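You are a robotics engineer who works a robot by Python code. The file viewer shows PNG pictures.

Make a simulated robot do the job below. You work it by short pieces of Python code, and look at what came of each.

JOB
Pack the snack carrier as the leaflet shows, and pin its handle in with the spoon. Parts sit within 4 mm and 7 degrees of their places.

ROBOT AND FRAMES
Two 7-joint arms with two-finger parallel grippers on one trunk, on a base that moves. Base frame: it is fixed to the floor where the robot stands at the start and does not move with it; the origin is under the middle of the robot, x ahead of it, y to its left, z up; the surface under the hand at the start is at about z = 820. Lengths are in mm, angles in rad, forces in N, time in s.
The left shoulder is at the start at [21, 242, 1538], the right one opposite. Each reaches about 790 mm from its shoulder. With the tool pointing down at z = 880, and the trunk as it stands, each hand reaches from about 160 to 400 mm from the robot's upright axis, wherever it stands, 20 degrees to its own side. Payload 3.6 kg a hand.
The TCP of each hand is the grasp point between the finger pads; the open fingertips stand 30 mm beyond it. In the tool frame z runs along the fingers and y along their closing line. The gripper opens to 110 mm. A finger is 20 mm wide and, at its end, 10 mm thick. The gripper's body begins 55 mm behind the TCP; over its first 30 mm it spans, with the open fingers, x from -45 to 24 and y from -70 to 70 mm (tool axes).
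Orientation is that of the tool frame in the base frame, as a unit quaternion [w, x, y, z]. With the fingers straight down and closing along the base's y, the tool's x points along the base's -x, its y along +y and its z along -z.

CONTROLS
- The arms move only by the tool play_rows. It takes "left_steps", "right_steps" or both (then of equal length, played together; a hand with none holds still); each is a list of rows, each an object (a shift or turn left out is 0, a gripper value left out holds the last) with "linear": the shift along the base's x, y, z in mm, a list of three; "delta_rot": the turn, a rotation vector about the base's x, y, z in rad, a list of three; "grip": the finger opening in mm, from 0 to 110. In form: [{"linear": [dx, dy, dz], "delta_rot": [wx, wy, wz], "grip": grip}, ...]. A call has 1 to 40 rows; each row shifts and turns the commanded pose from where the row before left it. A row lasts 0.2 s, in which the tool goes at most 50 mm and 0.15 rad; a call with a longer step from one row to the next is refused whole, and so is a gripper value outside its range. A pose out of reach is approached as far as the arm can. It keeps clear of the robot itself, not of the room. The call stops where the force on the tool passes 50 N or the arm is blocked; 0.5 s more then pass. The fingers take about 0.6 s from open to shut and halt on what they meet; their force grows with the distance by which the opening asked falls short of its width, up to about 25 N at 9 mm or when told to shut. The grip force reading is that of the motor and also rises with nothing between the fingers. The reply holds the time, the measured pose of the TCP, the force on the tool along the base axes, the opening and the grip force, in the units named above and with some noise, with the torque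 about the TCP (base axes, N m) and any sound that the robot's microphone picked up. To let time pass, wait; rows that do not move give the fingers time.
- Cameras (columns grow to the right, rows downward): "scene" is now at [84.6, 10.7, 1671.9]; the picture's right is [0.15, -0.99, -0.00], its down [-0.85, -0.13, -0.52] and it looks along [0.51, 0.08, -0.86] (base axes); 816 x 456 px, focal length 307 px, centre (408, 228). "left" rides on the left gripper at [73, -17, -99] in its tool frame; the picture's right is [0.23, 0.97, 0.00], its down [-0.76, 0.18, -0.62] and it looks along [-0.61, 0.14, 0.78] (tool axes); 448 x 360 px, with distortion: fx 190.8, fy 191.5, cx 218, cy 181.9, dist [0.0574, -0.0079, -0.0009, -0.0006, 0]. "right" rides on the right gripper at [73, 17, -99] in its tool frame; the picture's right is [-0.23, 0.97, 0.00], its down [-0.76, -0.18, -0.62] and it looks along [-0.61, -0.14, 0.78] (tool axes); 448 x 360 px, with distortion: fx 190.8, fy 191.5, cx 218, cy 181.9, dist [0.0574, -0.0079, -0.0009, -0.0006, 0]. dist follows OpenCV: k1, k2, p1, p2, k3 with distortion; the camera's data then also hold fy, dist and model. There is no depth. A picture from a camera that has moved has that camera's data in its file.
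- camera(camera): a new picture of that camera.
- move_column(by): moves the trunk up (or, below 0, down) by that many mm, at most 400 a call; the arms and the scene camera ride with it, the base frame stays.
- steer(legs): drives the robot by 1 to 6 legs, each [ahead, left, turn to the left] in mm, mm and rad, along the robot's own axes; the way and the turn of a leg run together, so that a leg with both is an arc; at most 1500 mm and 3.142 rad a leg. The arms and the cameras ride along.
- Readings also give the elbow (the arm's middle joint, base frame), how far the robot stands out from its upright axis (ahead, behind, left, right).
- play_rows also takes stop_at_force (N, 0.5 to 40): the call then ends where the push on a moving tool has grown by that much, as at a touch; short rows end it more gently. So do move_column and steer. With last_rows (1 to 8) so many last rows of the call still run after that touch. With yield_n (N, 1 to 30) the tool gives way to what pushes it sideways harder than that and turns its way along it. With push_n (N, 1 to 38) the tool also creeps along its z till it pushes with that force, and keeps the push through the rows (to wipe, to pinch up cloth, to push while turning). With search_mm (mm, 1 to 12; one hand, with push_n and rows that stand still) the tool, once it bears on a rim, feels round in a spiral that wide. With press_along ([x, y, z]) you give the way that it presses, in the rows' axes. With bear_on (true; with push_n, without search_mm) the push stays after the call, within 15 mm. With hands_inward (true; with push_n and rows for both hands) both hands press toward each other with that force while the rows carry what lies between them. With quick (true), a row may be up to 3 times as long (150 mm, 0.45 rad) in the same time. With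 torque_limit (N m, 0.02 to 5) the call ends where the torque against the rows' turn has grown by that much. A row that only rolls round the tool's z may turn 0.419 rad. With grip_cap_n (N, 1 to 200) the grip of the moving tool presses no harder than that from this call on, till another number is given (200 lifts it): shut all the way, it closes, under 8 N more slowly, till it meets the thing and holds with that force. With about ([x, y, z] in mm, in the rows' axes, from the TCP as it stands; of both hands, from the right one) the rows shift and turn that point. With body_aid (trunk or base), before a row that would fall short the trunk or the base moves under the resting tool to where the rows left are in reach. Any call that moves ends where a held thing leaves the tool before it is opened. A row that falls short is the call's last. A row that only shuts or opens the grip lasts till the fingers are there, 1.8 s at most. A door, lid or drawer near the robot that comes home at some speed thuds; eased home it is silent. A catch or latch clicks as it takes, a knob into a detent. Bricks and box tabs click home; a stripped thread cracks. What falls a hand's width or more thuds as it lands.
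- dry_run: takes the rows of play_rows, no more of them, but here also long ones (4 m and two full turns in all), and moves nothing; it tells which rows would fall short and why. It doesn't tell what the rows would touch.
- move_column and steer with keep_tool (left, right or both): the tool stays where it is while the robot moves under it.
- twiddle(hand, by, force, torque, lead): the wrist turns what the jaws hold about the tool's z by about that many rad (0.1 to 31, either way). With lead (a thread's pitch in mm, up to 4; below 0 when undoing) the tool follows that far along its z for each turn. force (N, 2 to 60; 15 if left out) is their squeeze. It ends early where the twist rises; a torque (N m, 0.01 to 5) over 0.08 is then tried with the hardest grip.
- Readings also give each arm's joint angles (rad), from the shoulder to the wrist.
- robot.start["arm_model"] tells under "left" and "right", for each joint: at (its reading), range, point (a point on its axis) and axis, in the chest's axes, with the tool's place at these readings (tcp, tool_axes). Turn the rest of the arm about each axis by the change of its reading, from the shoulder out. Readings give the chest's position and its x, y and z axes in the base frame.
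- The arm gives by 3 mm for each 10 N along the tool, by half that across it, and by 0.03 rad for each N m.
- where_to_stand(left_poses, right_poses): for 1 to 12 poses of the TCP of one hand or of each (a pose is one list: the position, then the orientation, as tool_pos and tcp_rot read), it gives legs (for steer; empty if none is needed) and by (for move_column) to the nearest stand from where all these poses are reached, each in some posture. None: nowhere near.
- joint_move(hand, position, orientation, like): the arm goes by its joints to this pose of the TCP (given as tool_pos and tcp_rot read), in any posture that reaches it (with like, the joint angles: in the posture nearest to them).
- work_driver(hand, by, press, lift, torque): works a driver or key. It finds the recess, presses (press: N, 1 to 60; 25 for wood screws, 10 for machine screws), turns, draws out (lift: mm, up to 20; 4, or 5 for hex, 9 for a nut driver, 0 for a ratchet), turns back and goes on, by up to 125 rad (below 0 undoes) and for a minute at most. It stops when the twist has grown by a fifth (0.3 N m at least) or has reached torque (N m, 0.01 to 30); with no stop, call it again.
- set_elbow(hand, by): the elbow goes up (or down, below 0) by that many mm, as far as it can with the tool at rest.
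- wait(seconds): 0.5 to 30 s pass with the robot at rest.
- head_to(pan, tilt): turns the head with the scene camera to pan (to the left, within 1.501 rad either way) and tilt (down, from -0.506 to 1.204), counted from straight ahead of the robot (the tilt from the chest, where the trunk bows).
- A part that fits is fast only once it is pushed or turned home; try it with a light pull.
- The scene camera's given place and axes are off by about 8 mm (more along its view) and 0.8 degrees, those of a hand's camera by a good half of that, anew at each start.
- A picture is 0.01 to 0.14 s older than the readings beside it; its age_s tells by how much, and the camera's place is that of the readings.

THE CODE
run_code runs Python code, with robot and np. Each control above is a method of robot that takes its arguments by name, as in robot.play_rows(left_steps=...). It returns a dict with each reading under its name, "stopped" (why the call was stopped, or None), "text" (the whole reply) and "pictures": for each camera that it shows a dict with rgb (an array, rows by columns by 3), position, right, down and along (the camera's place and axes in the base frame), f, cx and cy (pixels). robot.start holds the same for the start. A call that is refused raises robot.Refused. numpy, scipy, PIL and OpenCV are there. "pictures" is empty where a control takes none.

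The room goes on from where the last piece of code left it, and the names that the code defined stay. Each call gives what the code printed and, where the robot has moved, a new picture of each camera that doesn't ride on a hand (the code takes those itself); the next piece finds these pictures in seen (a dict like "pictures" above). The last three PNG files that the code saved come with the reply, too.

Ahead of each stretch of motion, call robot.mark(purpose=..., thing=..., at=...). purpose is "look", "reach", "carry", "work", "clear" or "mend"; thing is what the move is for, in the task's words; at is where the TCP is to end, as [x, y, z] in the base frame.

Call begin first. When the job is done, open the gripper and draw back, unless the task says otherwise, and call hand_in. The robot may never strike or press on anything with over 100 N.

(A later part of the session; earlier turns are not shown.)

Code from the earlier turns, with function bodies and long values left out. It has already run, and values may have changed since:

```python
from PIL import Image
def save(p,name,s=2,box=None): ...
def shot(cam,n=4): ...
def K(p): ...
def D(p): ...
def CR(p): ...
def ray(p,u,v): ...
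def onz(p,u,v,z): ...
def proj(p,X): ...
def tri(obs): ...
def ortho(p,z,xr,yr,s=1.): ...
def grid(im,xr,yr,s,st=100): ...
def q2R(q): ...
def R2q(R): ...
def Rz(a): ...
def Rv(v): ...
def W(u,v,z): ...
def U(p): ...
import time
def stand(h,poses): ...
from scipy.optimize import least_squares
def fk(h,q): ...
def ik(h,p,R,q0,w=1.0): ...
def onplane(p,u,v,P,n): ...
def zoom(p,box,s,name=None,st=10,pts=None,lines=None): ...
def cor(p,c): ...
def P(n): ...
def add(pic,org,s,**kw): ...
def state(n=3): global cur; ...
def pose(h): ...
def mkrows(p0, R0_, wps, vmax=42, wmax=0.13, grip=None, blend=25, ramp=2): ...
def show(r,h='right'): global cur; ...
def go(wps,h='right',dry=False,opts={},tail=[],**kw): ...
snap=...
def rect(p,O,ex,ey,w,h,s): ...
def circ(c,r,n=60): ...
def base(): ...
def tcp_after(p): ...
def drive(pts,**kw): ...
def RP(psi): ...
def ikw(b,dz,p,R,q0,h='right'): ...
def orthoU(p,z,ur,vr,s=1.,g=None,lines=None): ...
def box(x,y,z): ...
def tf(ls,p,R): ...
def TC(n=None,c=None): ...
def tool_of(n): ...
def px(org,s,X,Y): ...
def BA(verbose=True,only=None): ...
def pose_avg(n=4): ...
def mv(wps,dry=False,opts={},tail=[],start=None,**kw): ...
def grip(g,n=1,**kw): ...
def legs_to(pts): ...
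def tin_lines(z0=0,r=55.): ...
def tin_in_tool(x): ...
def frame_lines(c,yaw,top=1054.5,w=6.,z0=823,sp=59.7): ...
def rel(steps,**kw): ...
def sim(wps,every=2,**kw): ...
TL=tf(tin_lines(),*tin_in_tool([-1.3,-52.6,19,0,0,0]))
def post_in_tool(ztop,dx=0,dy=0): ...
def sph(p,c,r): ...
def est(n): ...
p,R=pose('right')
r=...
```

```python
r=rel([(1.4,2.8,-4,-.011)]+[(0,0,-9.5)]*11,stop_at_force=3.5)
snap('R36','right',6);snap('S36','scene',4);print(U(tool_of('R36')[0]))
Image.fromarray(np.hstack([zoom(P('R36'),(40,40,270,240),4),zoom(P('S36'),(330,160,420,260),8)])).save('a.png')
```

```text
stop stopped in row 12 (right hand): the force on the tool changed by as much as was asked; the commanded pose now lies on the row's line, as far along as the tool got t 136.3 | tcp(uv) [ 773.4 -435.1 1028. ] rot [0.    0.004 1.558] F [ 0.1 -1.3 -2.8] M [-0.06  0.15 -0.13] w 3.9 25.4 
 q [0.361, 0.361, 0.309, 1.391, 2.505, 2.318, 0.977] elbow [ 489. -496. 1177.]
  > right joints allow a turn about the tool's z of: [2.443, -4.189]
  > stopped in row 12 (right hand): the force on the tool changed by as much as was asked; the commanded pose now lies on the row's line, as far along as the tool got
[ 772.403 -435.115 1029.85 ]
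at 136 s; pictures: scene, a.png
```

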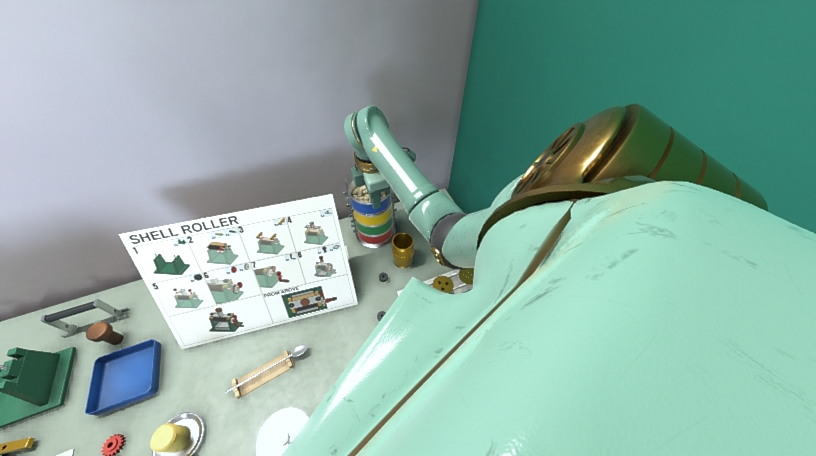

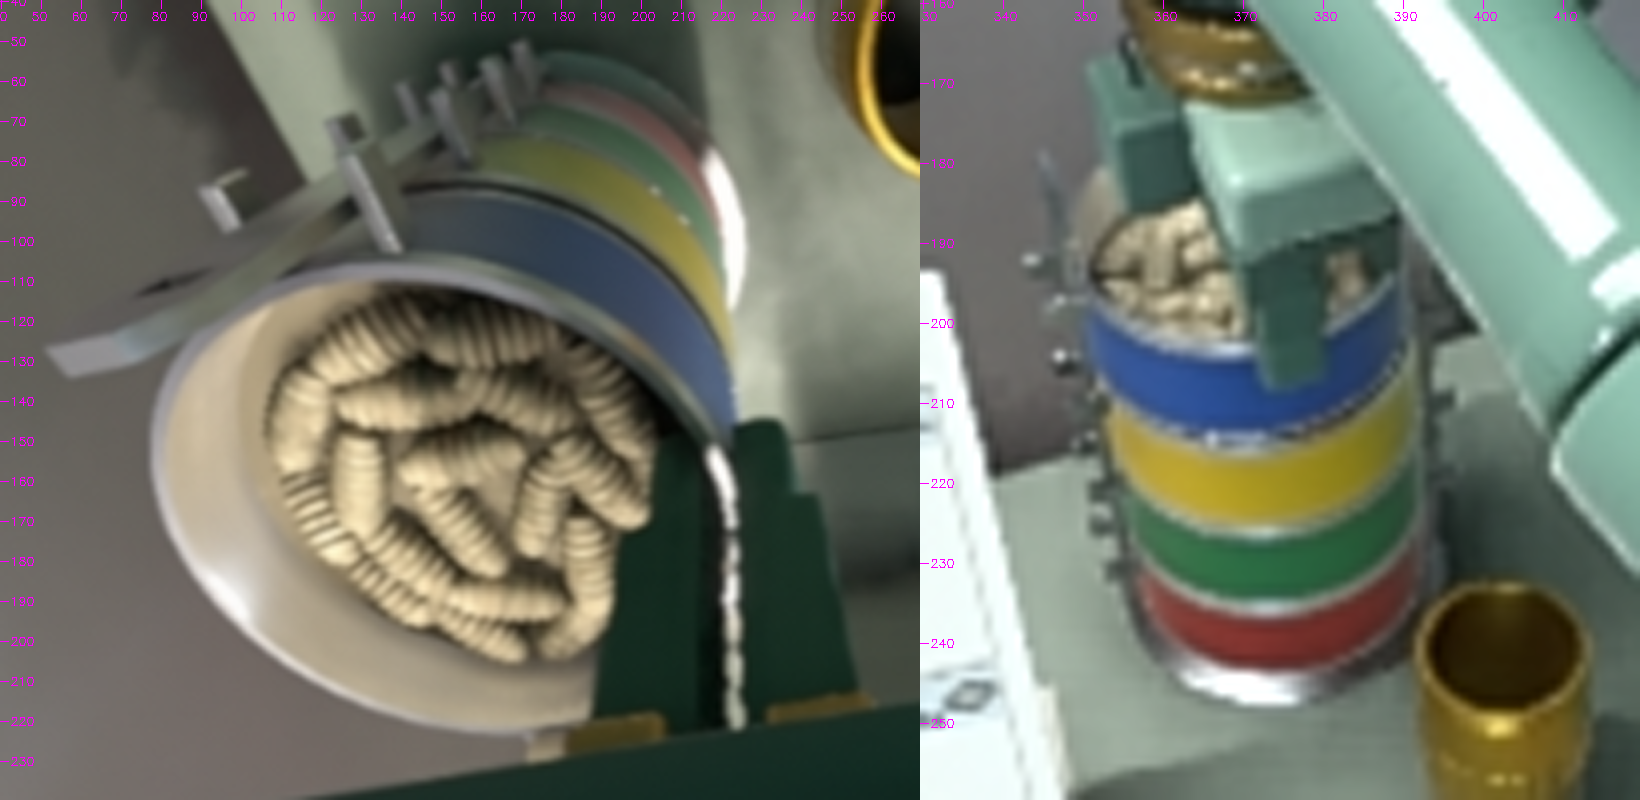

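```python
r=rel([(-.3,-3,0),(0,0,-2),(0,0,-2),(0,0,-2)],stop_at_force=3.5)
snap('R37','right',6);snap('S37','scene',4);print(U(tool_of('R37')[0]))
Image.fromarray(np.hstack([zoom(P('R37'),(40,40,270,240),4),zoom(P('S37'),(330,160,420,260),8)])).save('a.png')
Image.fromarray(np.hstack([orthoU(P(n),826,(310,470),(-180,-20),3,20) for n in('L0','R2','R11','S19')])).save('b.png')
Image.fromarray(np.hstack([zoom(P('R2'),(0,30,70,100),8),zoom(P('R12'),(325,135,395,205),8),zoom(P('S2'),(630,300,700,370),8)])).save('c.png')
```

```text
stop None t 137.6 | tcp(uv) [ 774.  -438.7 1027. ] rot [-0.002  0.     1.562] F [-2.6  0.4  1. ] M [-0.05  0.    0.  ] w 3.9 25.1 
 q [0.372, 0.319, 0.368, 1.381, 2.449, 2.299, 0.929] elbow [ 483. -484. 1172.]
  > right joints allow a turn about the tool's z of: [2.443, -4.189]
[ 774.69  -438.573 1026.556]
at 138 s; pictures: scene, a.png, b.png, c.png
```

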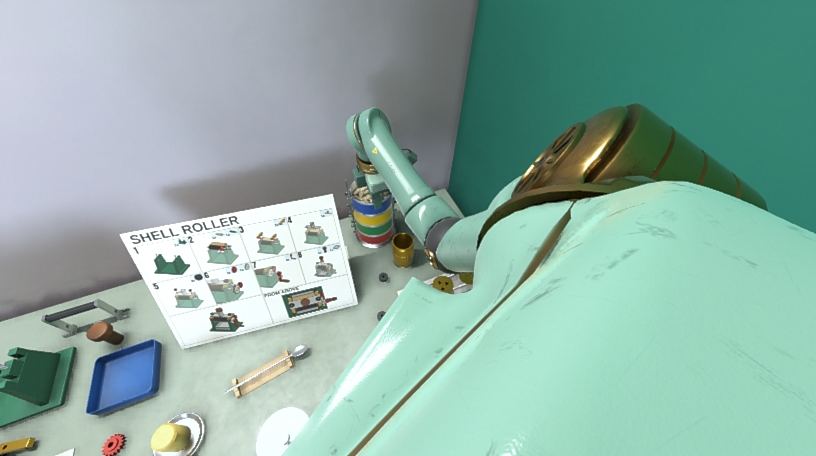

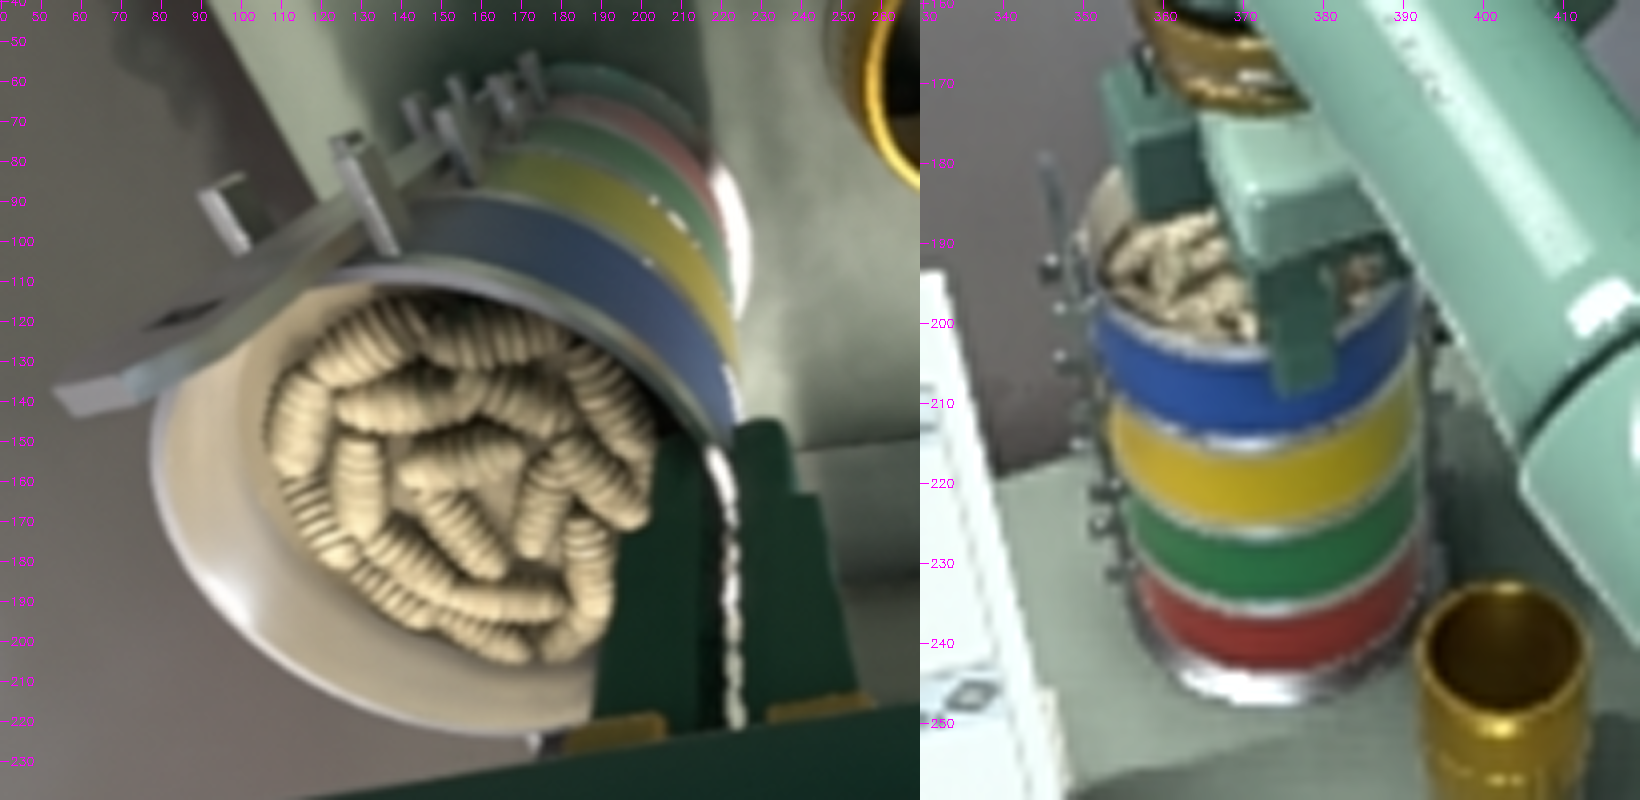

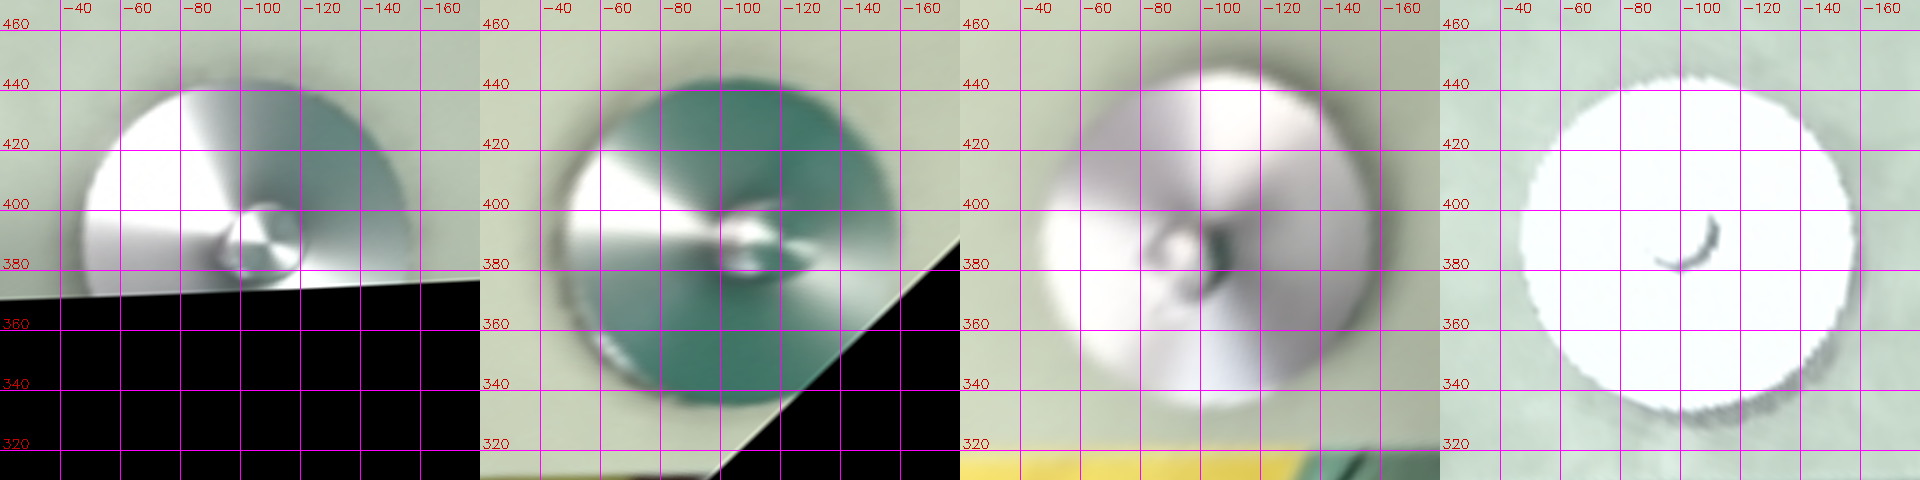

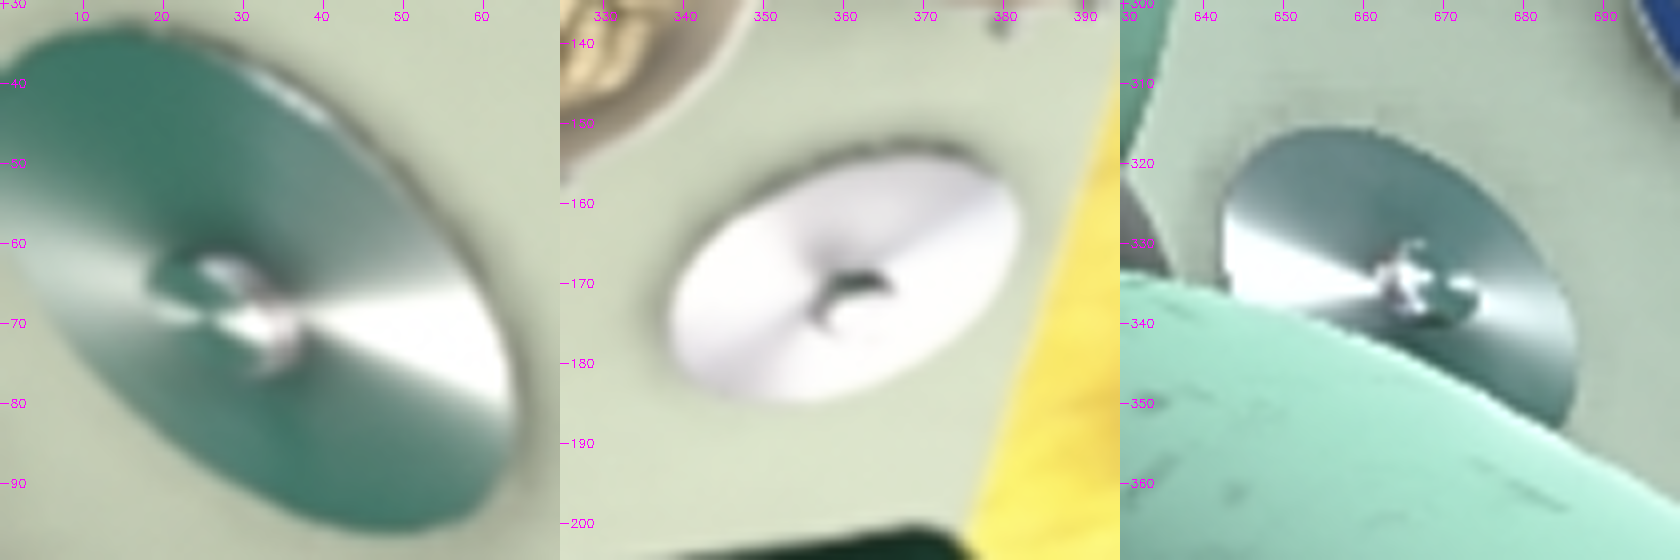

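```python
r=rel([(-2.3,0,-.3),(0,0,0),(0,0,0)])
snap('R38','right',4);print(U(tool_of('R38')[0]))
wp=[(W(772,-439,1085),RP(1.56)),(W(640,-410,1050),RP(1.5)),(W(389,-102,900),RP(1.1)),(W(389,-102,860),None)]
mv(wp,dry=True);sim(wp,3)
zoom(P('R38'),(40,40,270,240),4,'a.png');
```

```text
stop None t 138.3 | tcp(uv) [ 772.1 -439.  1026.2] rot [-0.004  0.     1.562] F [ 1.3 -0.2  1.5] M [ 0.   -0.04  0.  ] w 3.9 24.8 
 q [0.365, 0.318, 0.368, 1.391, 2.447, 2.304, 0.929] elbow [ 483. -486. 1172.]
  > left_mean force: [-0.15, 0.12, -0.34]
  > right_mean force: [1.23, 0.39, 0.88]
  > right joints allow a turn about the tool's z of: [2.443, -4.189]
[ 771.899 -439.435 1027.034]
18 right hand would fall short: row 14 (row 14: the arm would meet the robot's body; short by 22.0 mm and 0.017 rad; another posture of the arm reaches the last pose; with body_aid the robot looks for a place from which the rows are in reach)
0 [ 772. -439. 1040.] [0.36 0.35 0.34 1.43 2.44 2.39 0.91] 0.0 elbow [ 494. -498. 1172.]
3 [ 710. -425. 1069.] [0.18 0.42 0.23 1.77 2.41 2.68 0.96] 0.0 elbow [ 463. -541. 1162.]
6 [ 610. -374. 1032.] [-0.03  0.2   0.13  2.02  2.26  2.65  1.16] 0.0 elbow [ 377. -518. 1130.]
9 [ 537. -283.  988.] [-0.09 -0.13 -0.02  1.96  2.12  2.36  1.51] 0.0 elbow [ 301. -442. 1126.]
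12 [ 463. -193.  944.] [-0.13 -0.37 -0.15  1.73  2.1   1.99  1.96] 0.0 elbow [ 248. -386. 1146.]
15 [ 394. -108.  896.] [-0.03 -0.4  -0.36  1.31  2.21  1.72  2.56] 0.0 elbow [ 263. -357. 1153.]
17 [ 389. -102.  860.] [ 0.03 -0.4  -0.34  1.12  2.3   1.54  2.69] 0.0 elbow [ 277. -348. 1154.]
at 138 s; pictures: scene, a.png
```

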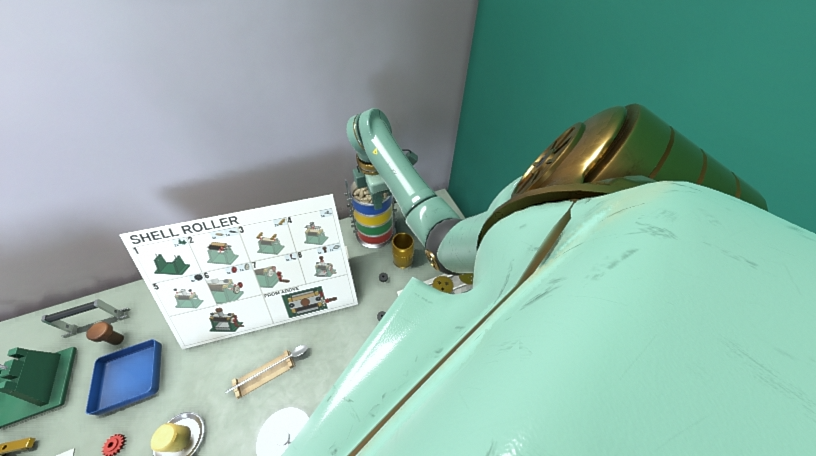

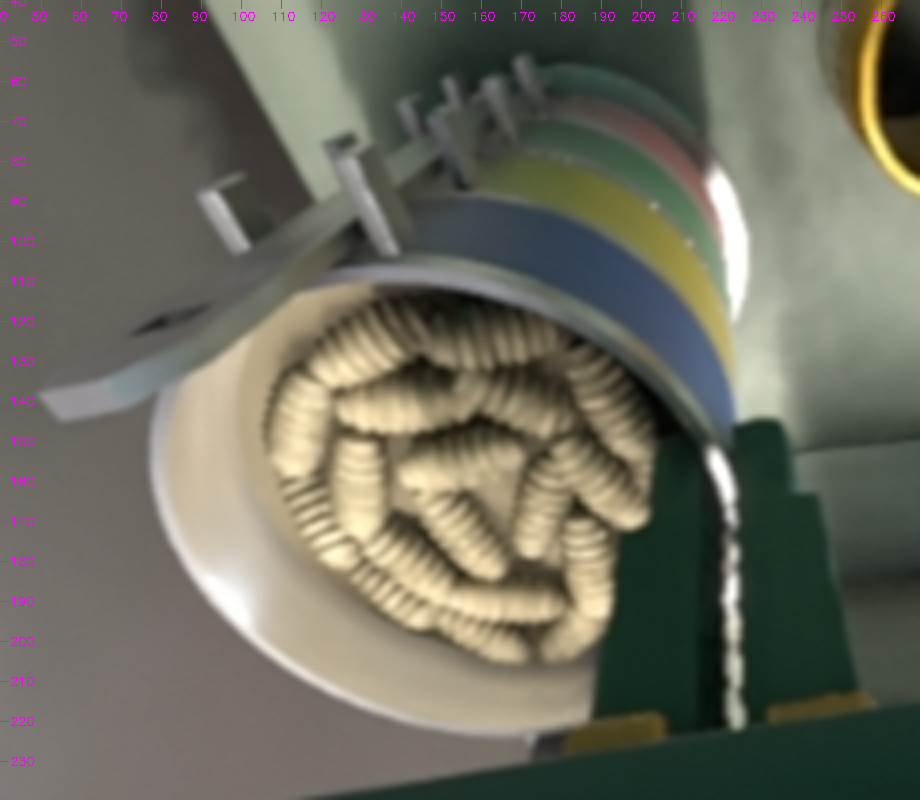

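```python
robot.mark(purpose='clear',thing='blue tin',at=W(772,-439,1075).round().tolist())
r=rel([(.6,0,1.2,None,14)])
robot.mark(purpose='reach',thing='lid',at=W(389,-102,860).round().tolist())
rows=mkrows(*pose('right'),[(W(772,-439,1082),RP(1.56)),(W(640,-415,1045),RP(1.56)),(W(440,-250,905),RP(1.56))],vmax=40,blend=22)
rows[4]['grip']=46
d=robot.dry_run(right_steps=rows);print(d['text']);assert 'every row' in d['text']
r=robot.play_rows(right_steps=rows);show(r);assert r['stopped'] is None
snap('S39','scene',6);snap('R39','right',6)
b=base()[0];drive([(b[0]-15,b[1]+140,b[2])]);time.sleep(.5)
snap('S40','scene',6);snap('R40','right',6);print(U(tool_of('R40')[0]))
Image.fromarray(np.hstack([orthoU(P('R40'),826,(310,470),(-180,-20),5,20),zoom(P('S39'),(330,160,420,260),8)])).save('a.png');save(P('R40'),'b.png',3)
```

```text
stop None t 139.1 | tcp(uv) [ 771.7 -439.1 1026.7] rot [-0.002  0.     1.562] F [-0.1 -0.9 -0.7] M [0.   0.02 0.  ] w 14.2 0.1 
 q [0.363, 0.319, 0.367, 1.393, 2.447, 2.309, 0.927] elbow [ 483. -486. 1172.]
  > right joints allow a turn about the tool's z of: [2.443, -4.189]
every row is in reach
stop None t 143.1 | tcp(uv) [ 441.4 -248.1  903.4] rot [0.    0.002 1.553] F [0.2 0.1 0. ] M [0.   0.02 0.01] w 46.3 0.1 
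 q [-0.215, -0.028, -0.354, 1.763, 2.428, 1.89, 1.937] elbow [ 272. -481. 1130.]
  > right joints allow a turn about the tool's z of: [0.0, -5.411]
stop None t 145.6 | tcp(uv) [ 427.1 -104.1  903.5] rot [ 0.004 -0.     1.556] F [-0.2  0.2  0.6] M [ 0.03 -0.02  0.02] w 46.3 0.0 
 q [-0.201, 0.01, -0.391, 1.763, 2.457, 1.895, 1.977] elbow [ 268. -345. 1131.]
base (array([ 147.777, -143.764,    0.619]), array([ 158.279, -147.741, 1439.5  ,    0.615])) [314.0, 305.0, 610.0, 311.0]
[ 426.318 -104.366  905.158]
at 146 s; pictures: scene, a.png, b.png
```

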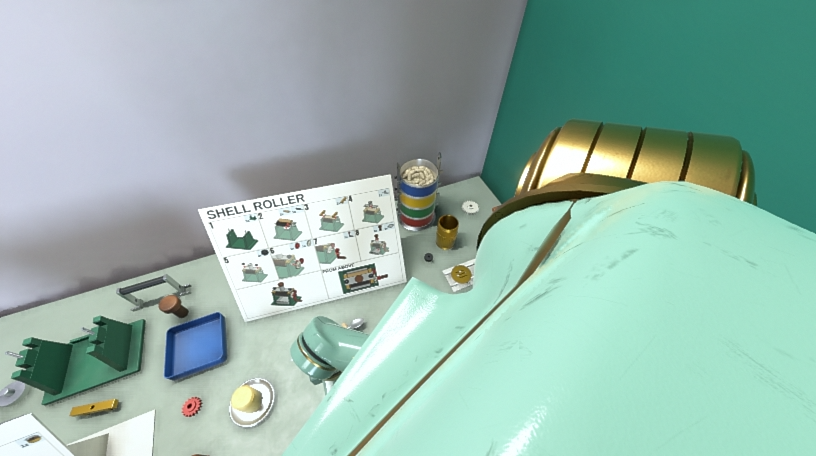

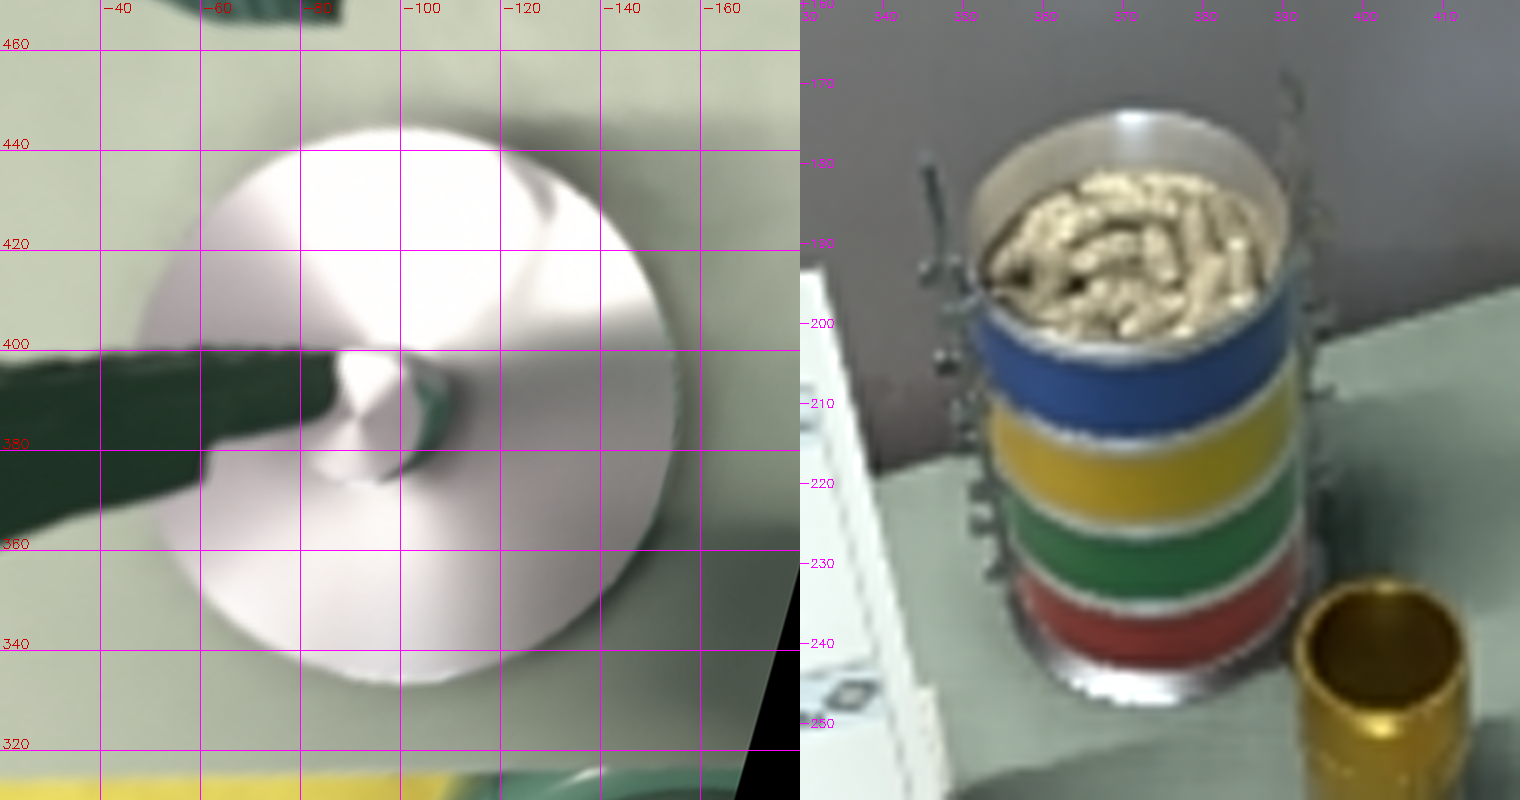

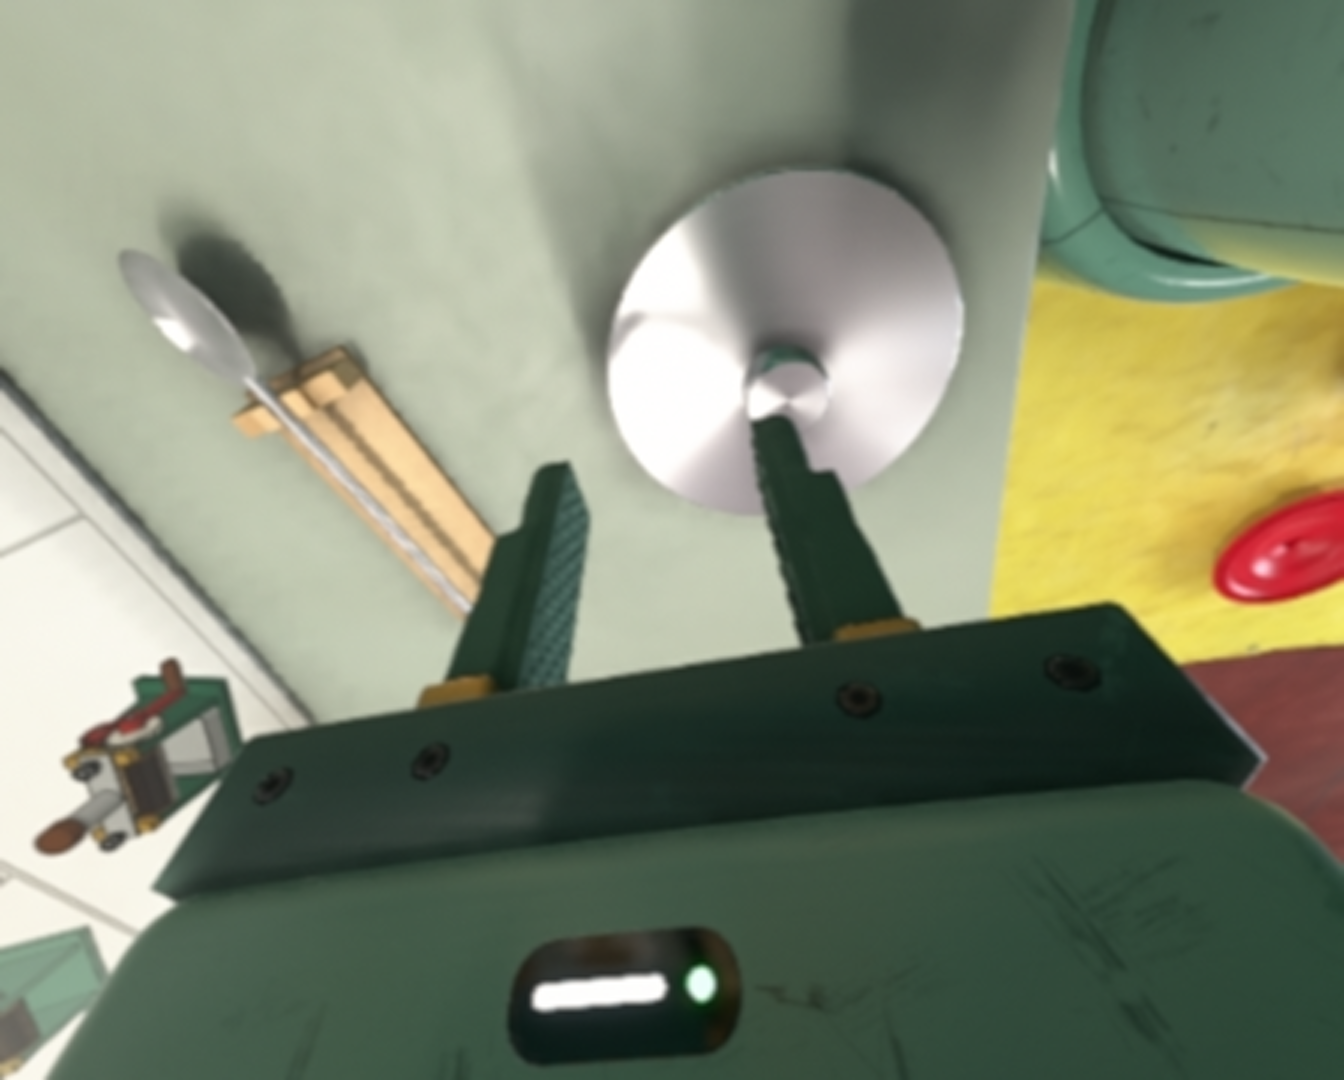

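```python
r=mv([(W(389,-101.2,890),RP(1.56)),(W(389,-101.2,862),None)],vmax=18,blend=6,ramp=1,start=tool_of('R40'))
snap('R41','right',4);print(U(tool_of('R41')[0]))
def lid_lines(x,y,z): return [circ([x,y,z],55),circ([x,y,z-18],12.3)]
zoom(TC('R41'),(110,50,330,240),5,'a.png',lines=lid_lines(0,0,est('R41')[0][2]-827));
```

```text
stop None t 146.9 | tcp(uv) [ 390.  -102.   859.4] rot [ 0.002 -0.     1.556] F [-0.4 -0.   0. ] M [ 0.01 -0.   -0.01] w 46.3 0.0 
 q [-0.244, -0.038, -0.417, 1.607, 2.496, 1.662, 2.122] elbow [ 246. -339. 1132.]
  > right joints allow a turn about the tool's z of: [0.0, -5.585]
[ 390.215 -102.082  859.191]
at 147 s; pictures: scene, a.png
```

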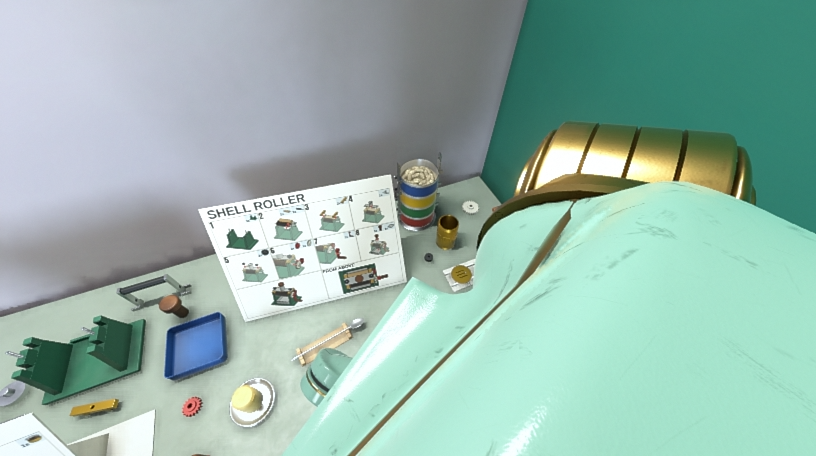

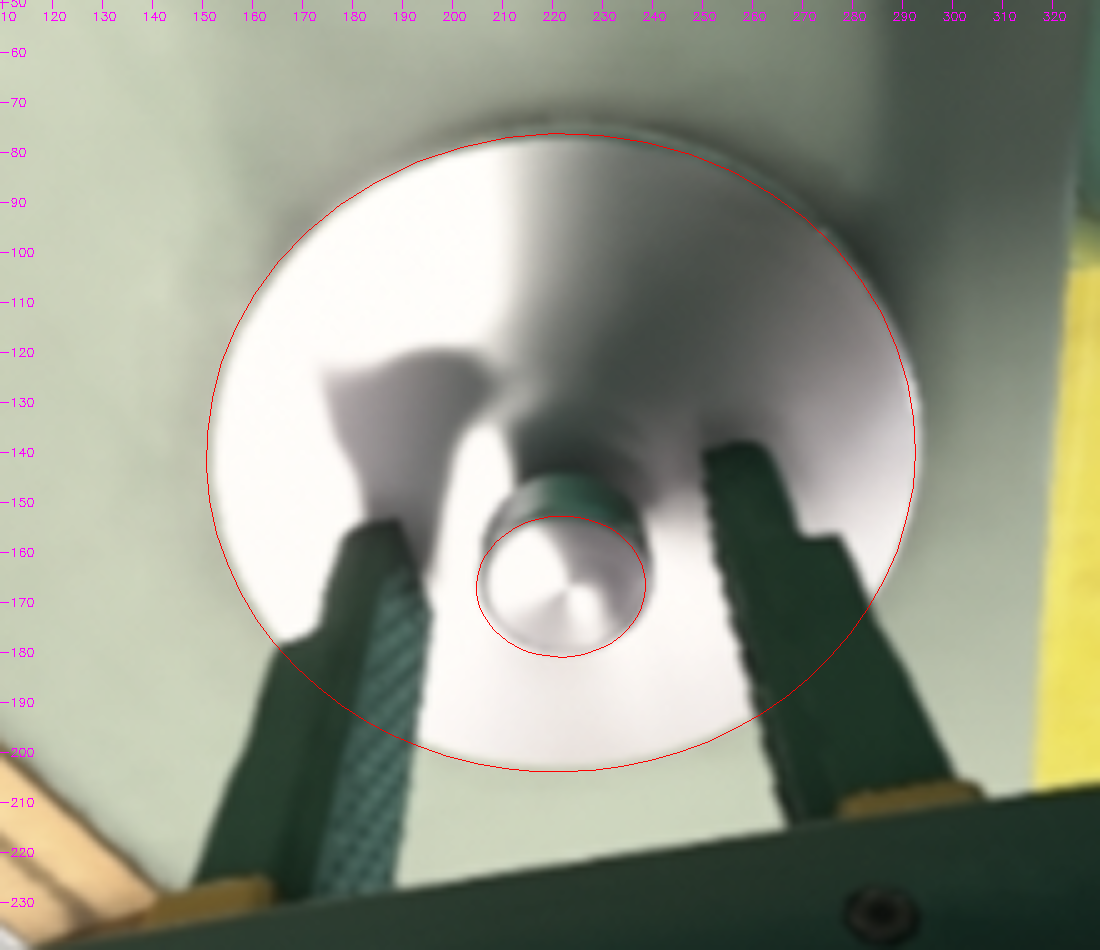

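```python
r=robot.play_rows(right_steps=[dict(grip=0),dict(grip=0)]);show(r)
assert 20<r['right_width']<28 and r['right_finger_force']>20
robot.mark(purpose='carry',thing='lid',at=W(825,-438.5,1043).round().tolist())
p,R=pose('right')
r=mv([(p+W(5,0,55),R),(W(640,-438,1125),RP(1.56)),(W(825,-438.5,1130),RP(1.556)),(W(825,-438.5,1104),None)],vmax=40,blend=18)
snap('R42','right',6);snap('S42','scene',4);print(U(tool_of('R42')[0]))
def posts_tool(ztop,dx=0,dy=0,yaw=0):
    L=[];a=np.linspace(0,6.3,20)
    for s in(-1,1):
        L+=box([s*58,s*61.4],[-7,7],[ztop+10,ztop+50])+box([s*58,s*61.4],[-3,3],[ztop,ztop])
        L.append(np.c_[0*a+(61.4 if s>0 else -58),3.5*np.cos(a),ztop+18+3.5*np.sin(a)])
    return tf(L,np.array([dx,dy,0]),Rz(yaw))
zoom(TC('R42'),(110,50,330,240),6,'a.png',lines=lid_lines(0,0,32.3)+posts_tool(est('R42')[0][2]-1057));
```

```text
stop None t 147.8 | tcp(uv) [ 390.  -101.8  859.5] rot [-0.002  0.     1.555] F [-0.2 -0.4  0.1] M [0.02 0.06 0.  ] w 24.8 25.1 
 q [-0.248, -0.04, -0.419, 1.613, 2.487, 1.663, 2.124] elbow [ 246. -339. 1131.]
  > left_mean force: [-0.3, 0.17, 0.29]
  > right_mean force: [-0.19, -0.1, 0.69]
  > right joints allow a turn about the tool's z of: [0.0, -5.585]
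stop None t 152.5 | tcp(uv) [ 827.  -436.3 1102.7] rot [-0.    -0.002  1.563] F [ 0.2  0.5 -1. ] M [ 0.02 -0.01  0.01] w 24.8 24.6 
 q [0.546, 0.623, 0.513, 1.101, 2.45, 2.372, 0.595] elbow [ 536. -404. 1239.]
  > right joints allow a turn about the tool's z of: [2.618, -3.84]
[ 826.753 -436.787 1103.673]
at 152 s; pictures: scene, a.png
```

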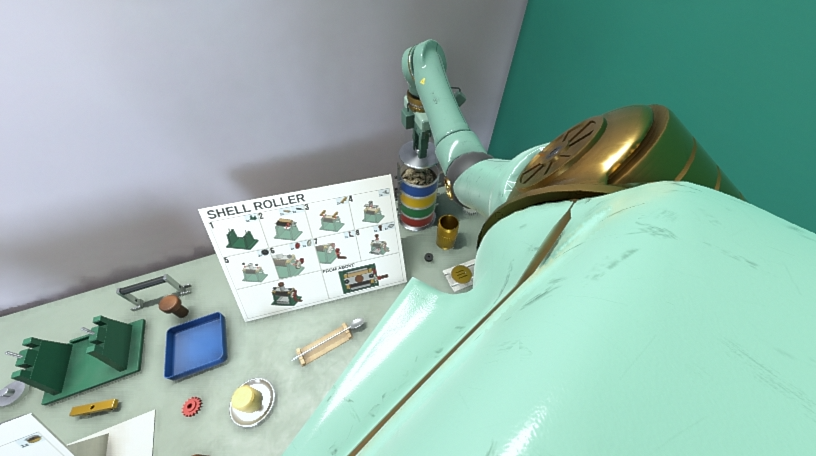

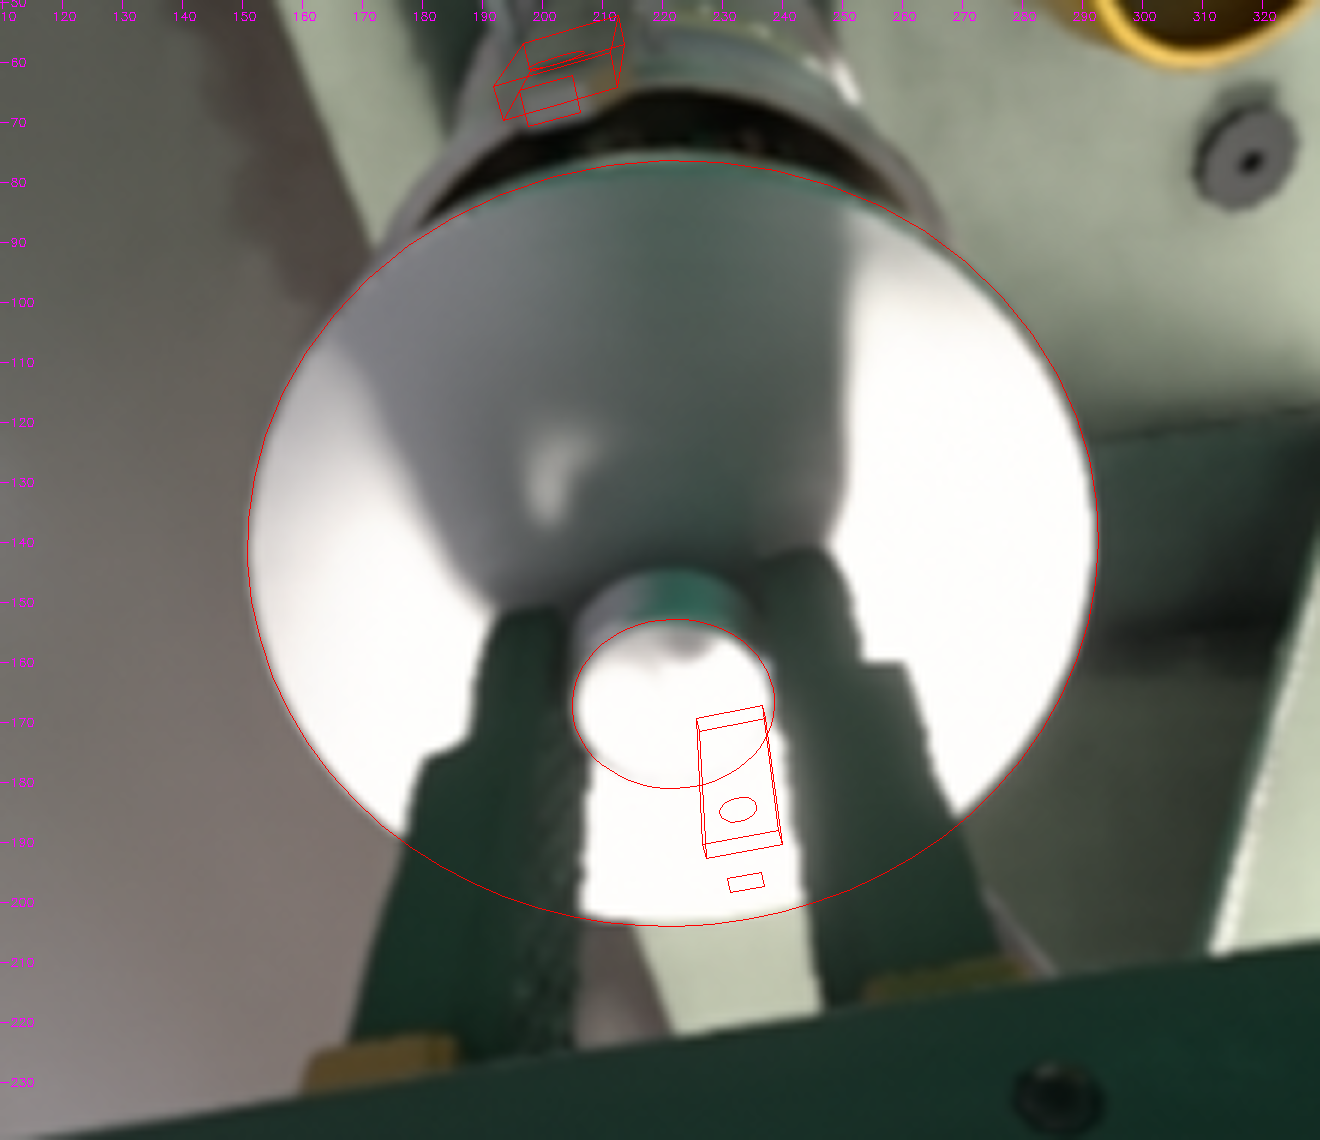

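```python
p=P('R42')
im=[zoom(p,(165,35,275,105),8),zoom(p,(165,35,275,105),8,lines=[circ(W(825,-438.5,1007),52.3),circ(W(825,-438.5,1007),55)]+frame_lines((825,-438.5),-.017,top=1057,w=7)[1:])]
Image.fromarray(np.hstack(im)).save('a.png')
pts=np.array([U(onz(p,*px((110,50),6,X,Y),1007)) for X,Y in[(424,212),(470,163),(530,125),(600,99),(670,88),(740,94),(810,122),(865,165),(903,210)]])
s=least_squares(lambda c:np.linalg.norm(pts[:,:2]-c,axis=1)-52.3,[825,-438]);print(s.x,s.fun)
```

```text
[ 827.167 -436.967] [ 0.002 -0.037 -0.292 -0.242  0.165  0.502  0.372 -0.129 -0.505]
at 152 s; pictures: a.png
```

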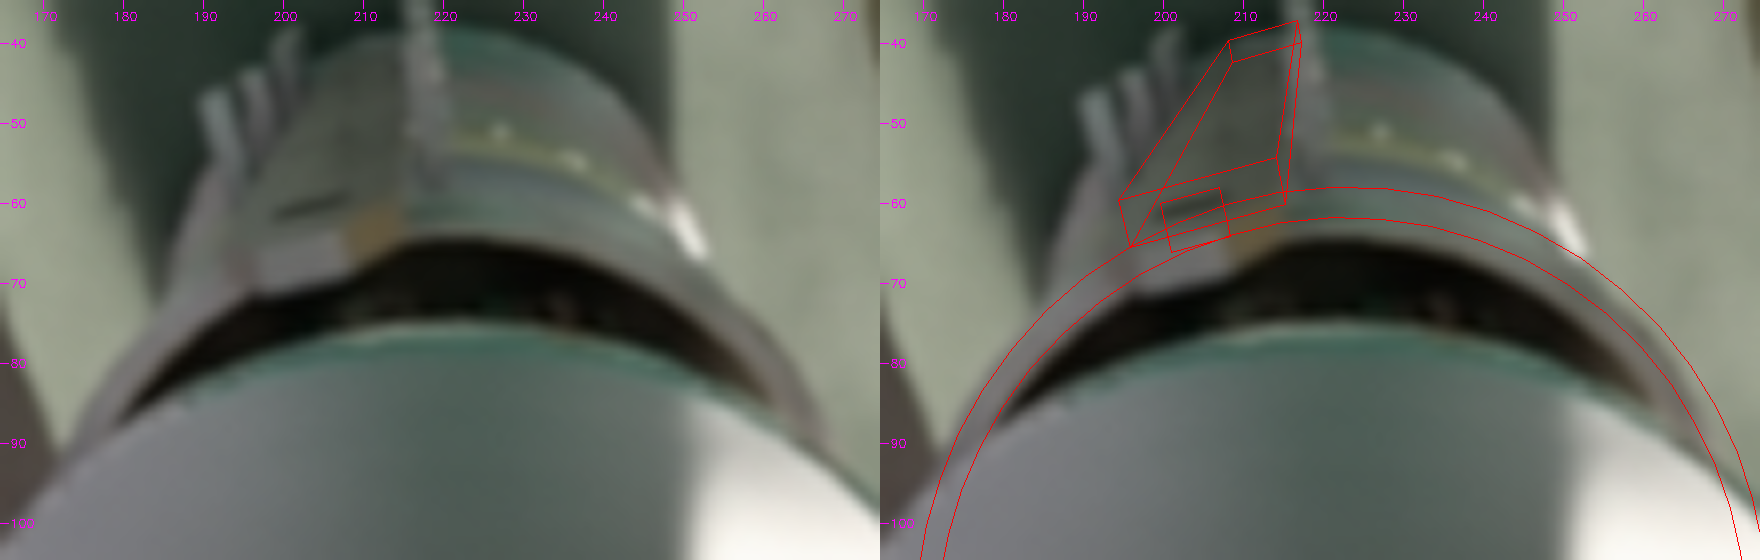

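```python
r=rel([(-.5,-.2,-10)]+[(0,0,-10)]*4+[(0,0,-4)]*4,stop_at_force=3)
snap('R43','right',6);snap('S43','scene',4);print(U(tool_of('R43')[0]))
Image.fromarray(np.hstack([zoom(TC('R43'),(120,40,320,240),5,lines=lid_lines(0,0,32.3)),zoom(P('S43'),(380,130,460,230),10)])).save('a.png')
```

```text
stop stopped in row 9 (right hand): the force on the tool changed by as much as was asked; the commanded pose now lies on the row's line, as far along as the tool got t 155.8 | tcp(uv) [ 826.7 -437.3 1044.8] rot [-0.    -0.002  1.563] F [ 0.6  0.1 -0.7] M [ 0.01  0.01 -0.02] w 24.8 25.1 
 q [0.576, 0.536, 0.639, 0.944, 2.463, 2.086, 0.679] elbow [ 532. -381. 1228.]
  > right joints allow a turn about the tool's z of: [2.443, -3.84]
  > stopped in row 9 (right hand): the force on the tool changed by as much as was asked; the commanded pose now lies on the row's line, as far along as the tool got
[ 824.922 -438.31  1044.219]
at 156 s; pictures: scene, a.png
```

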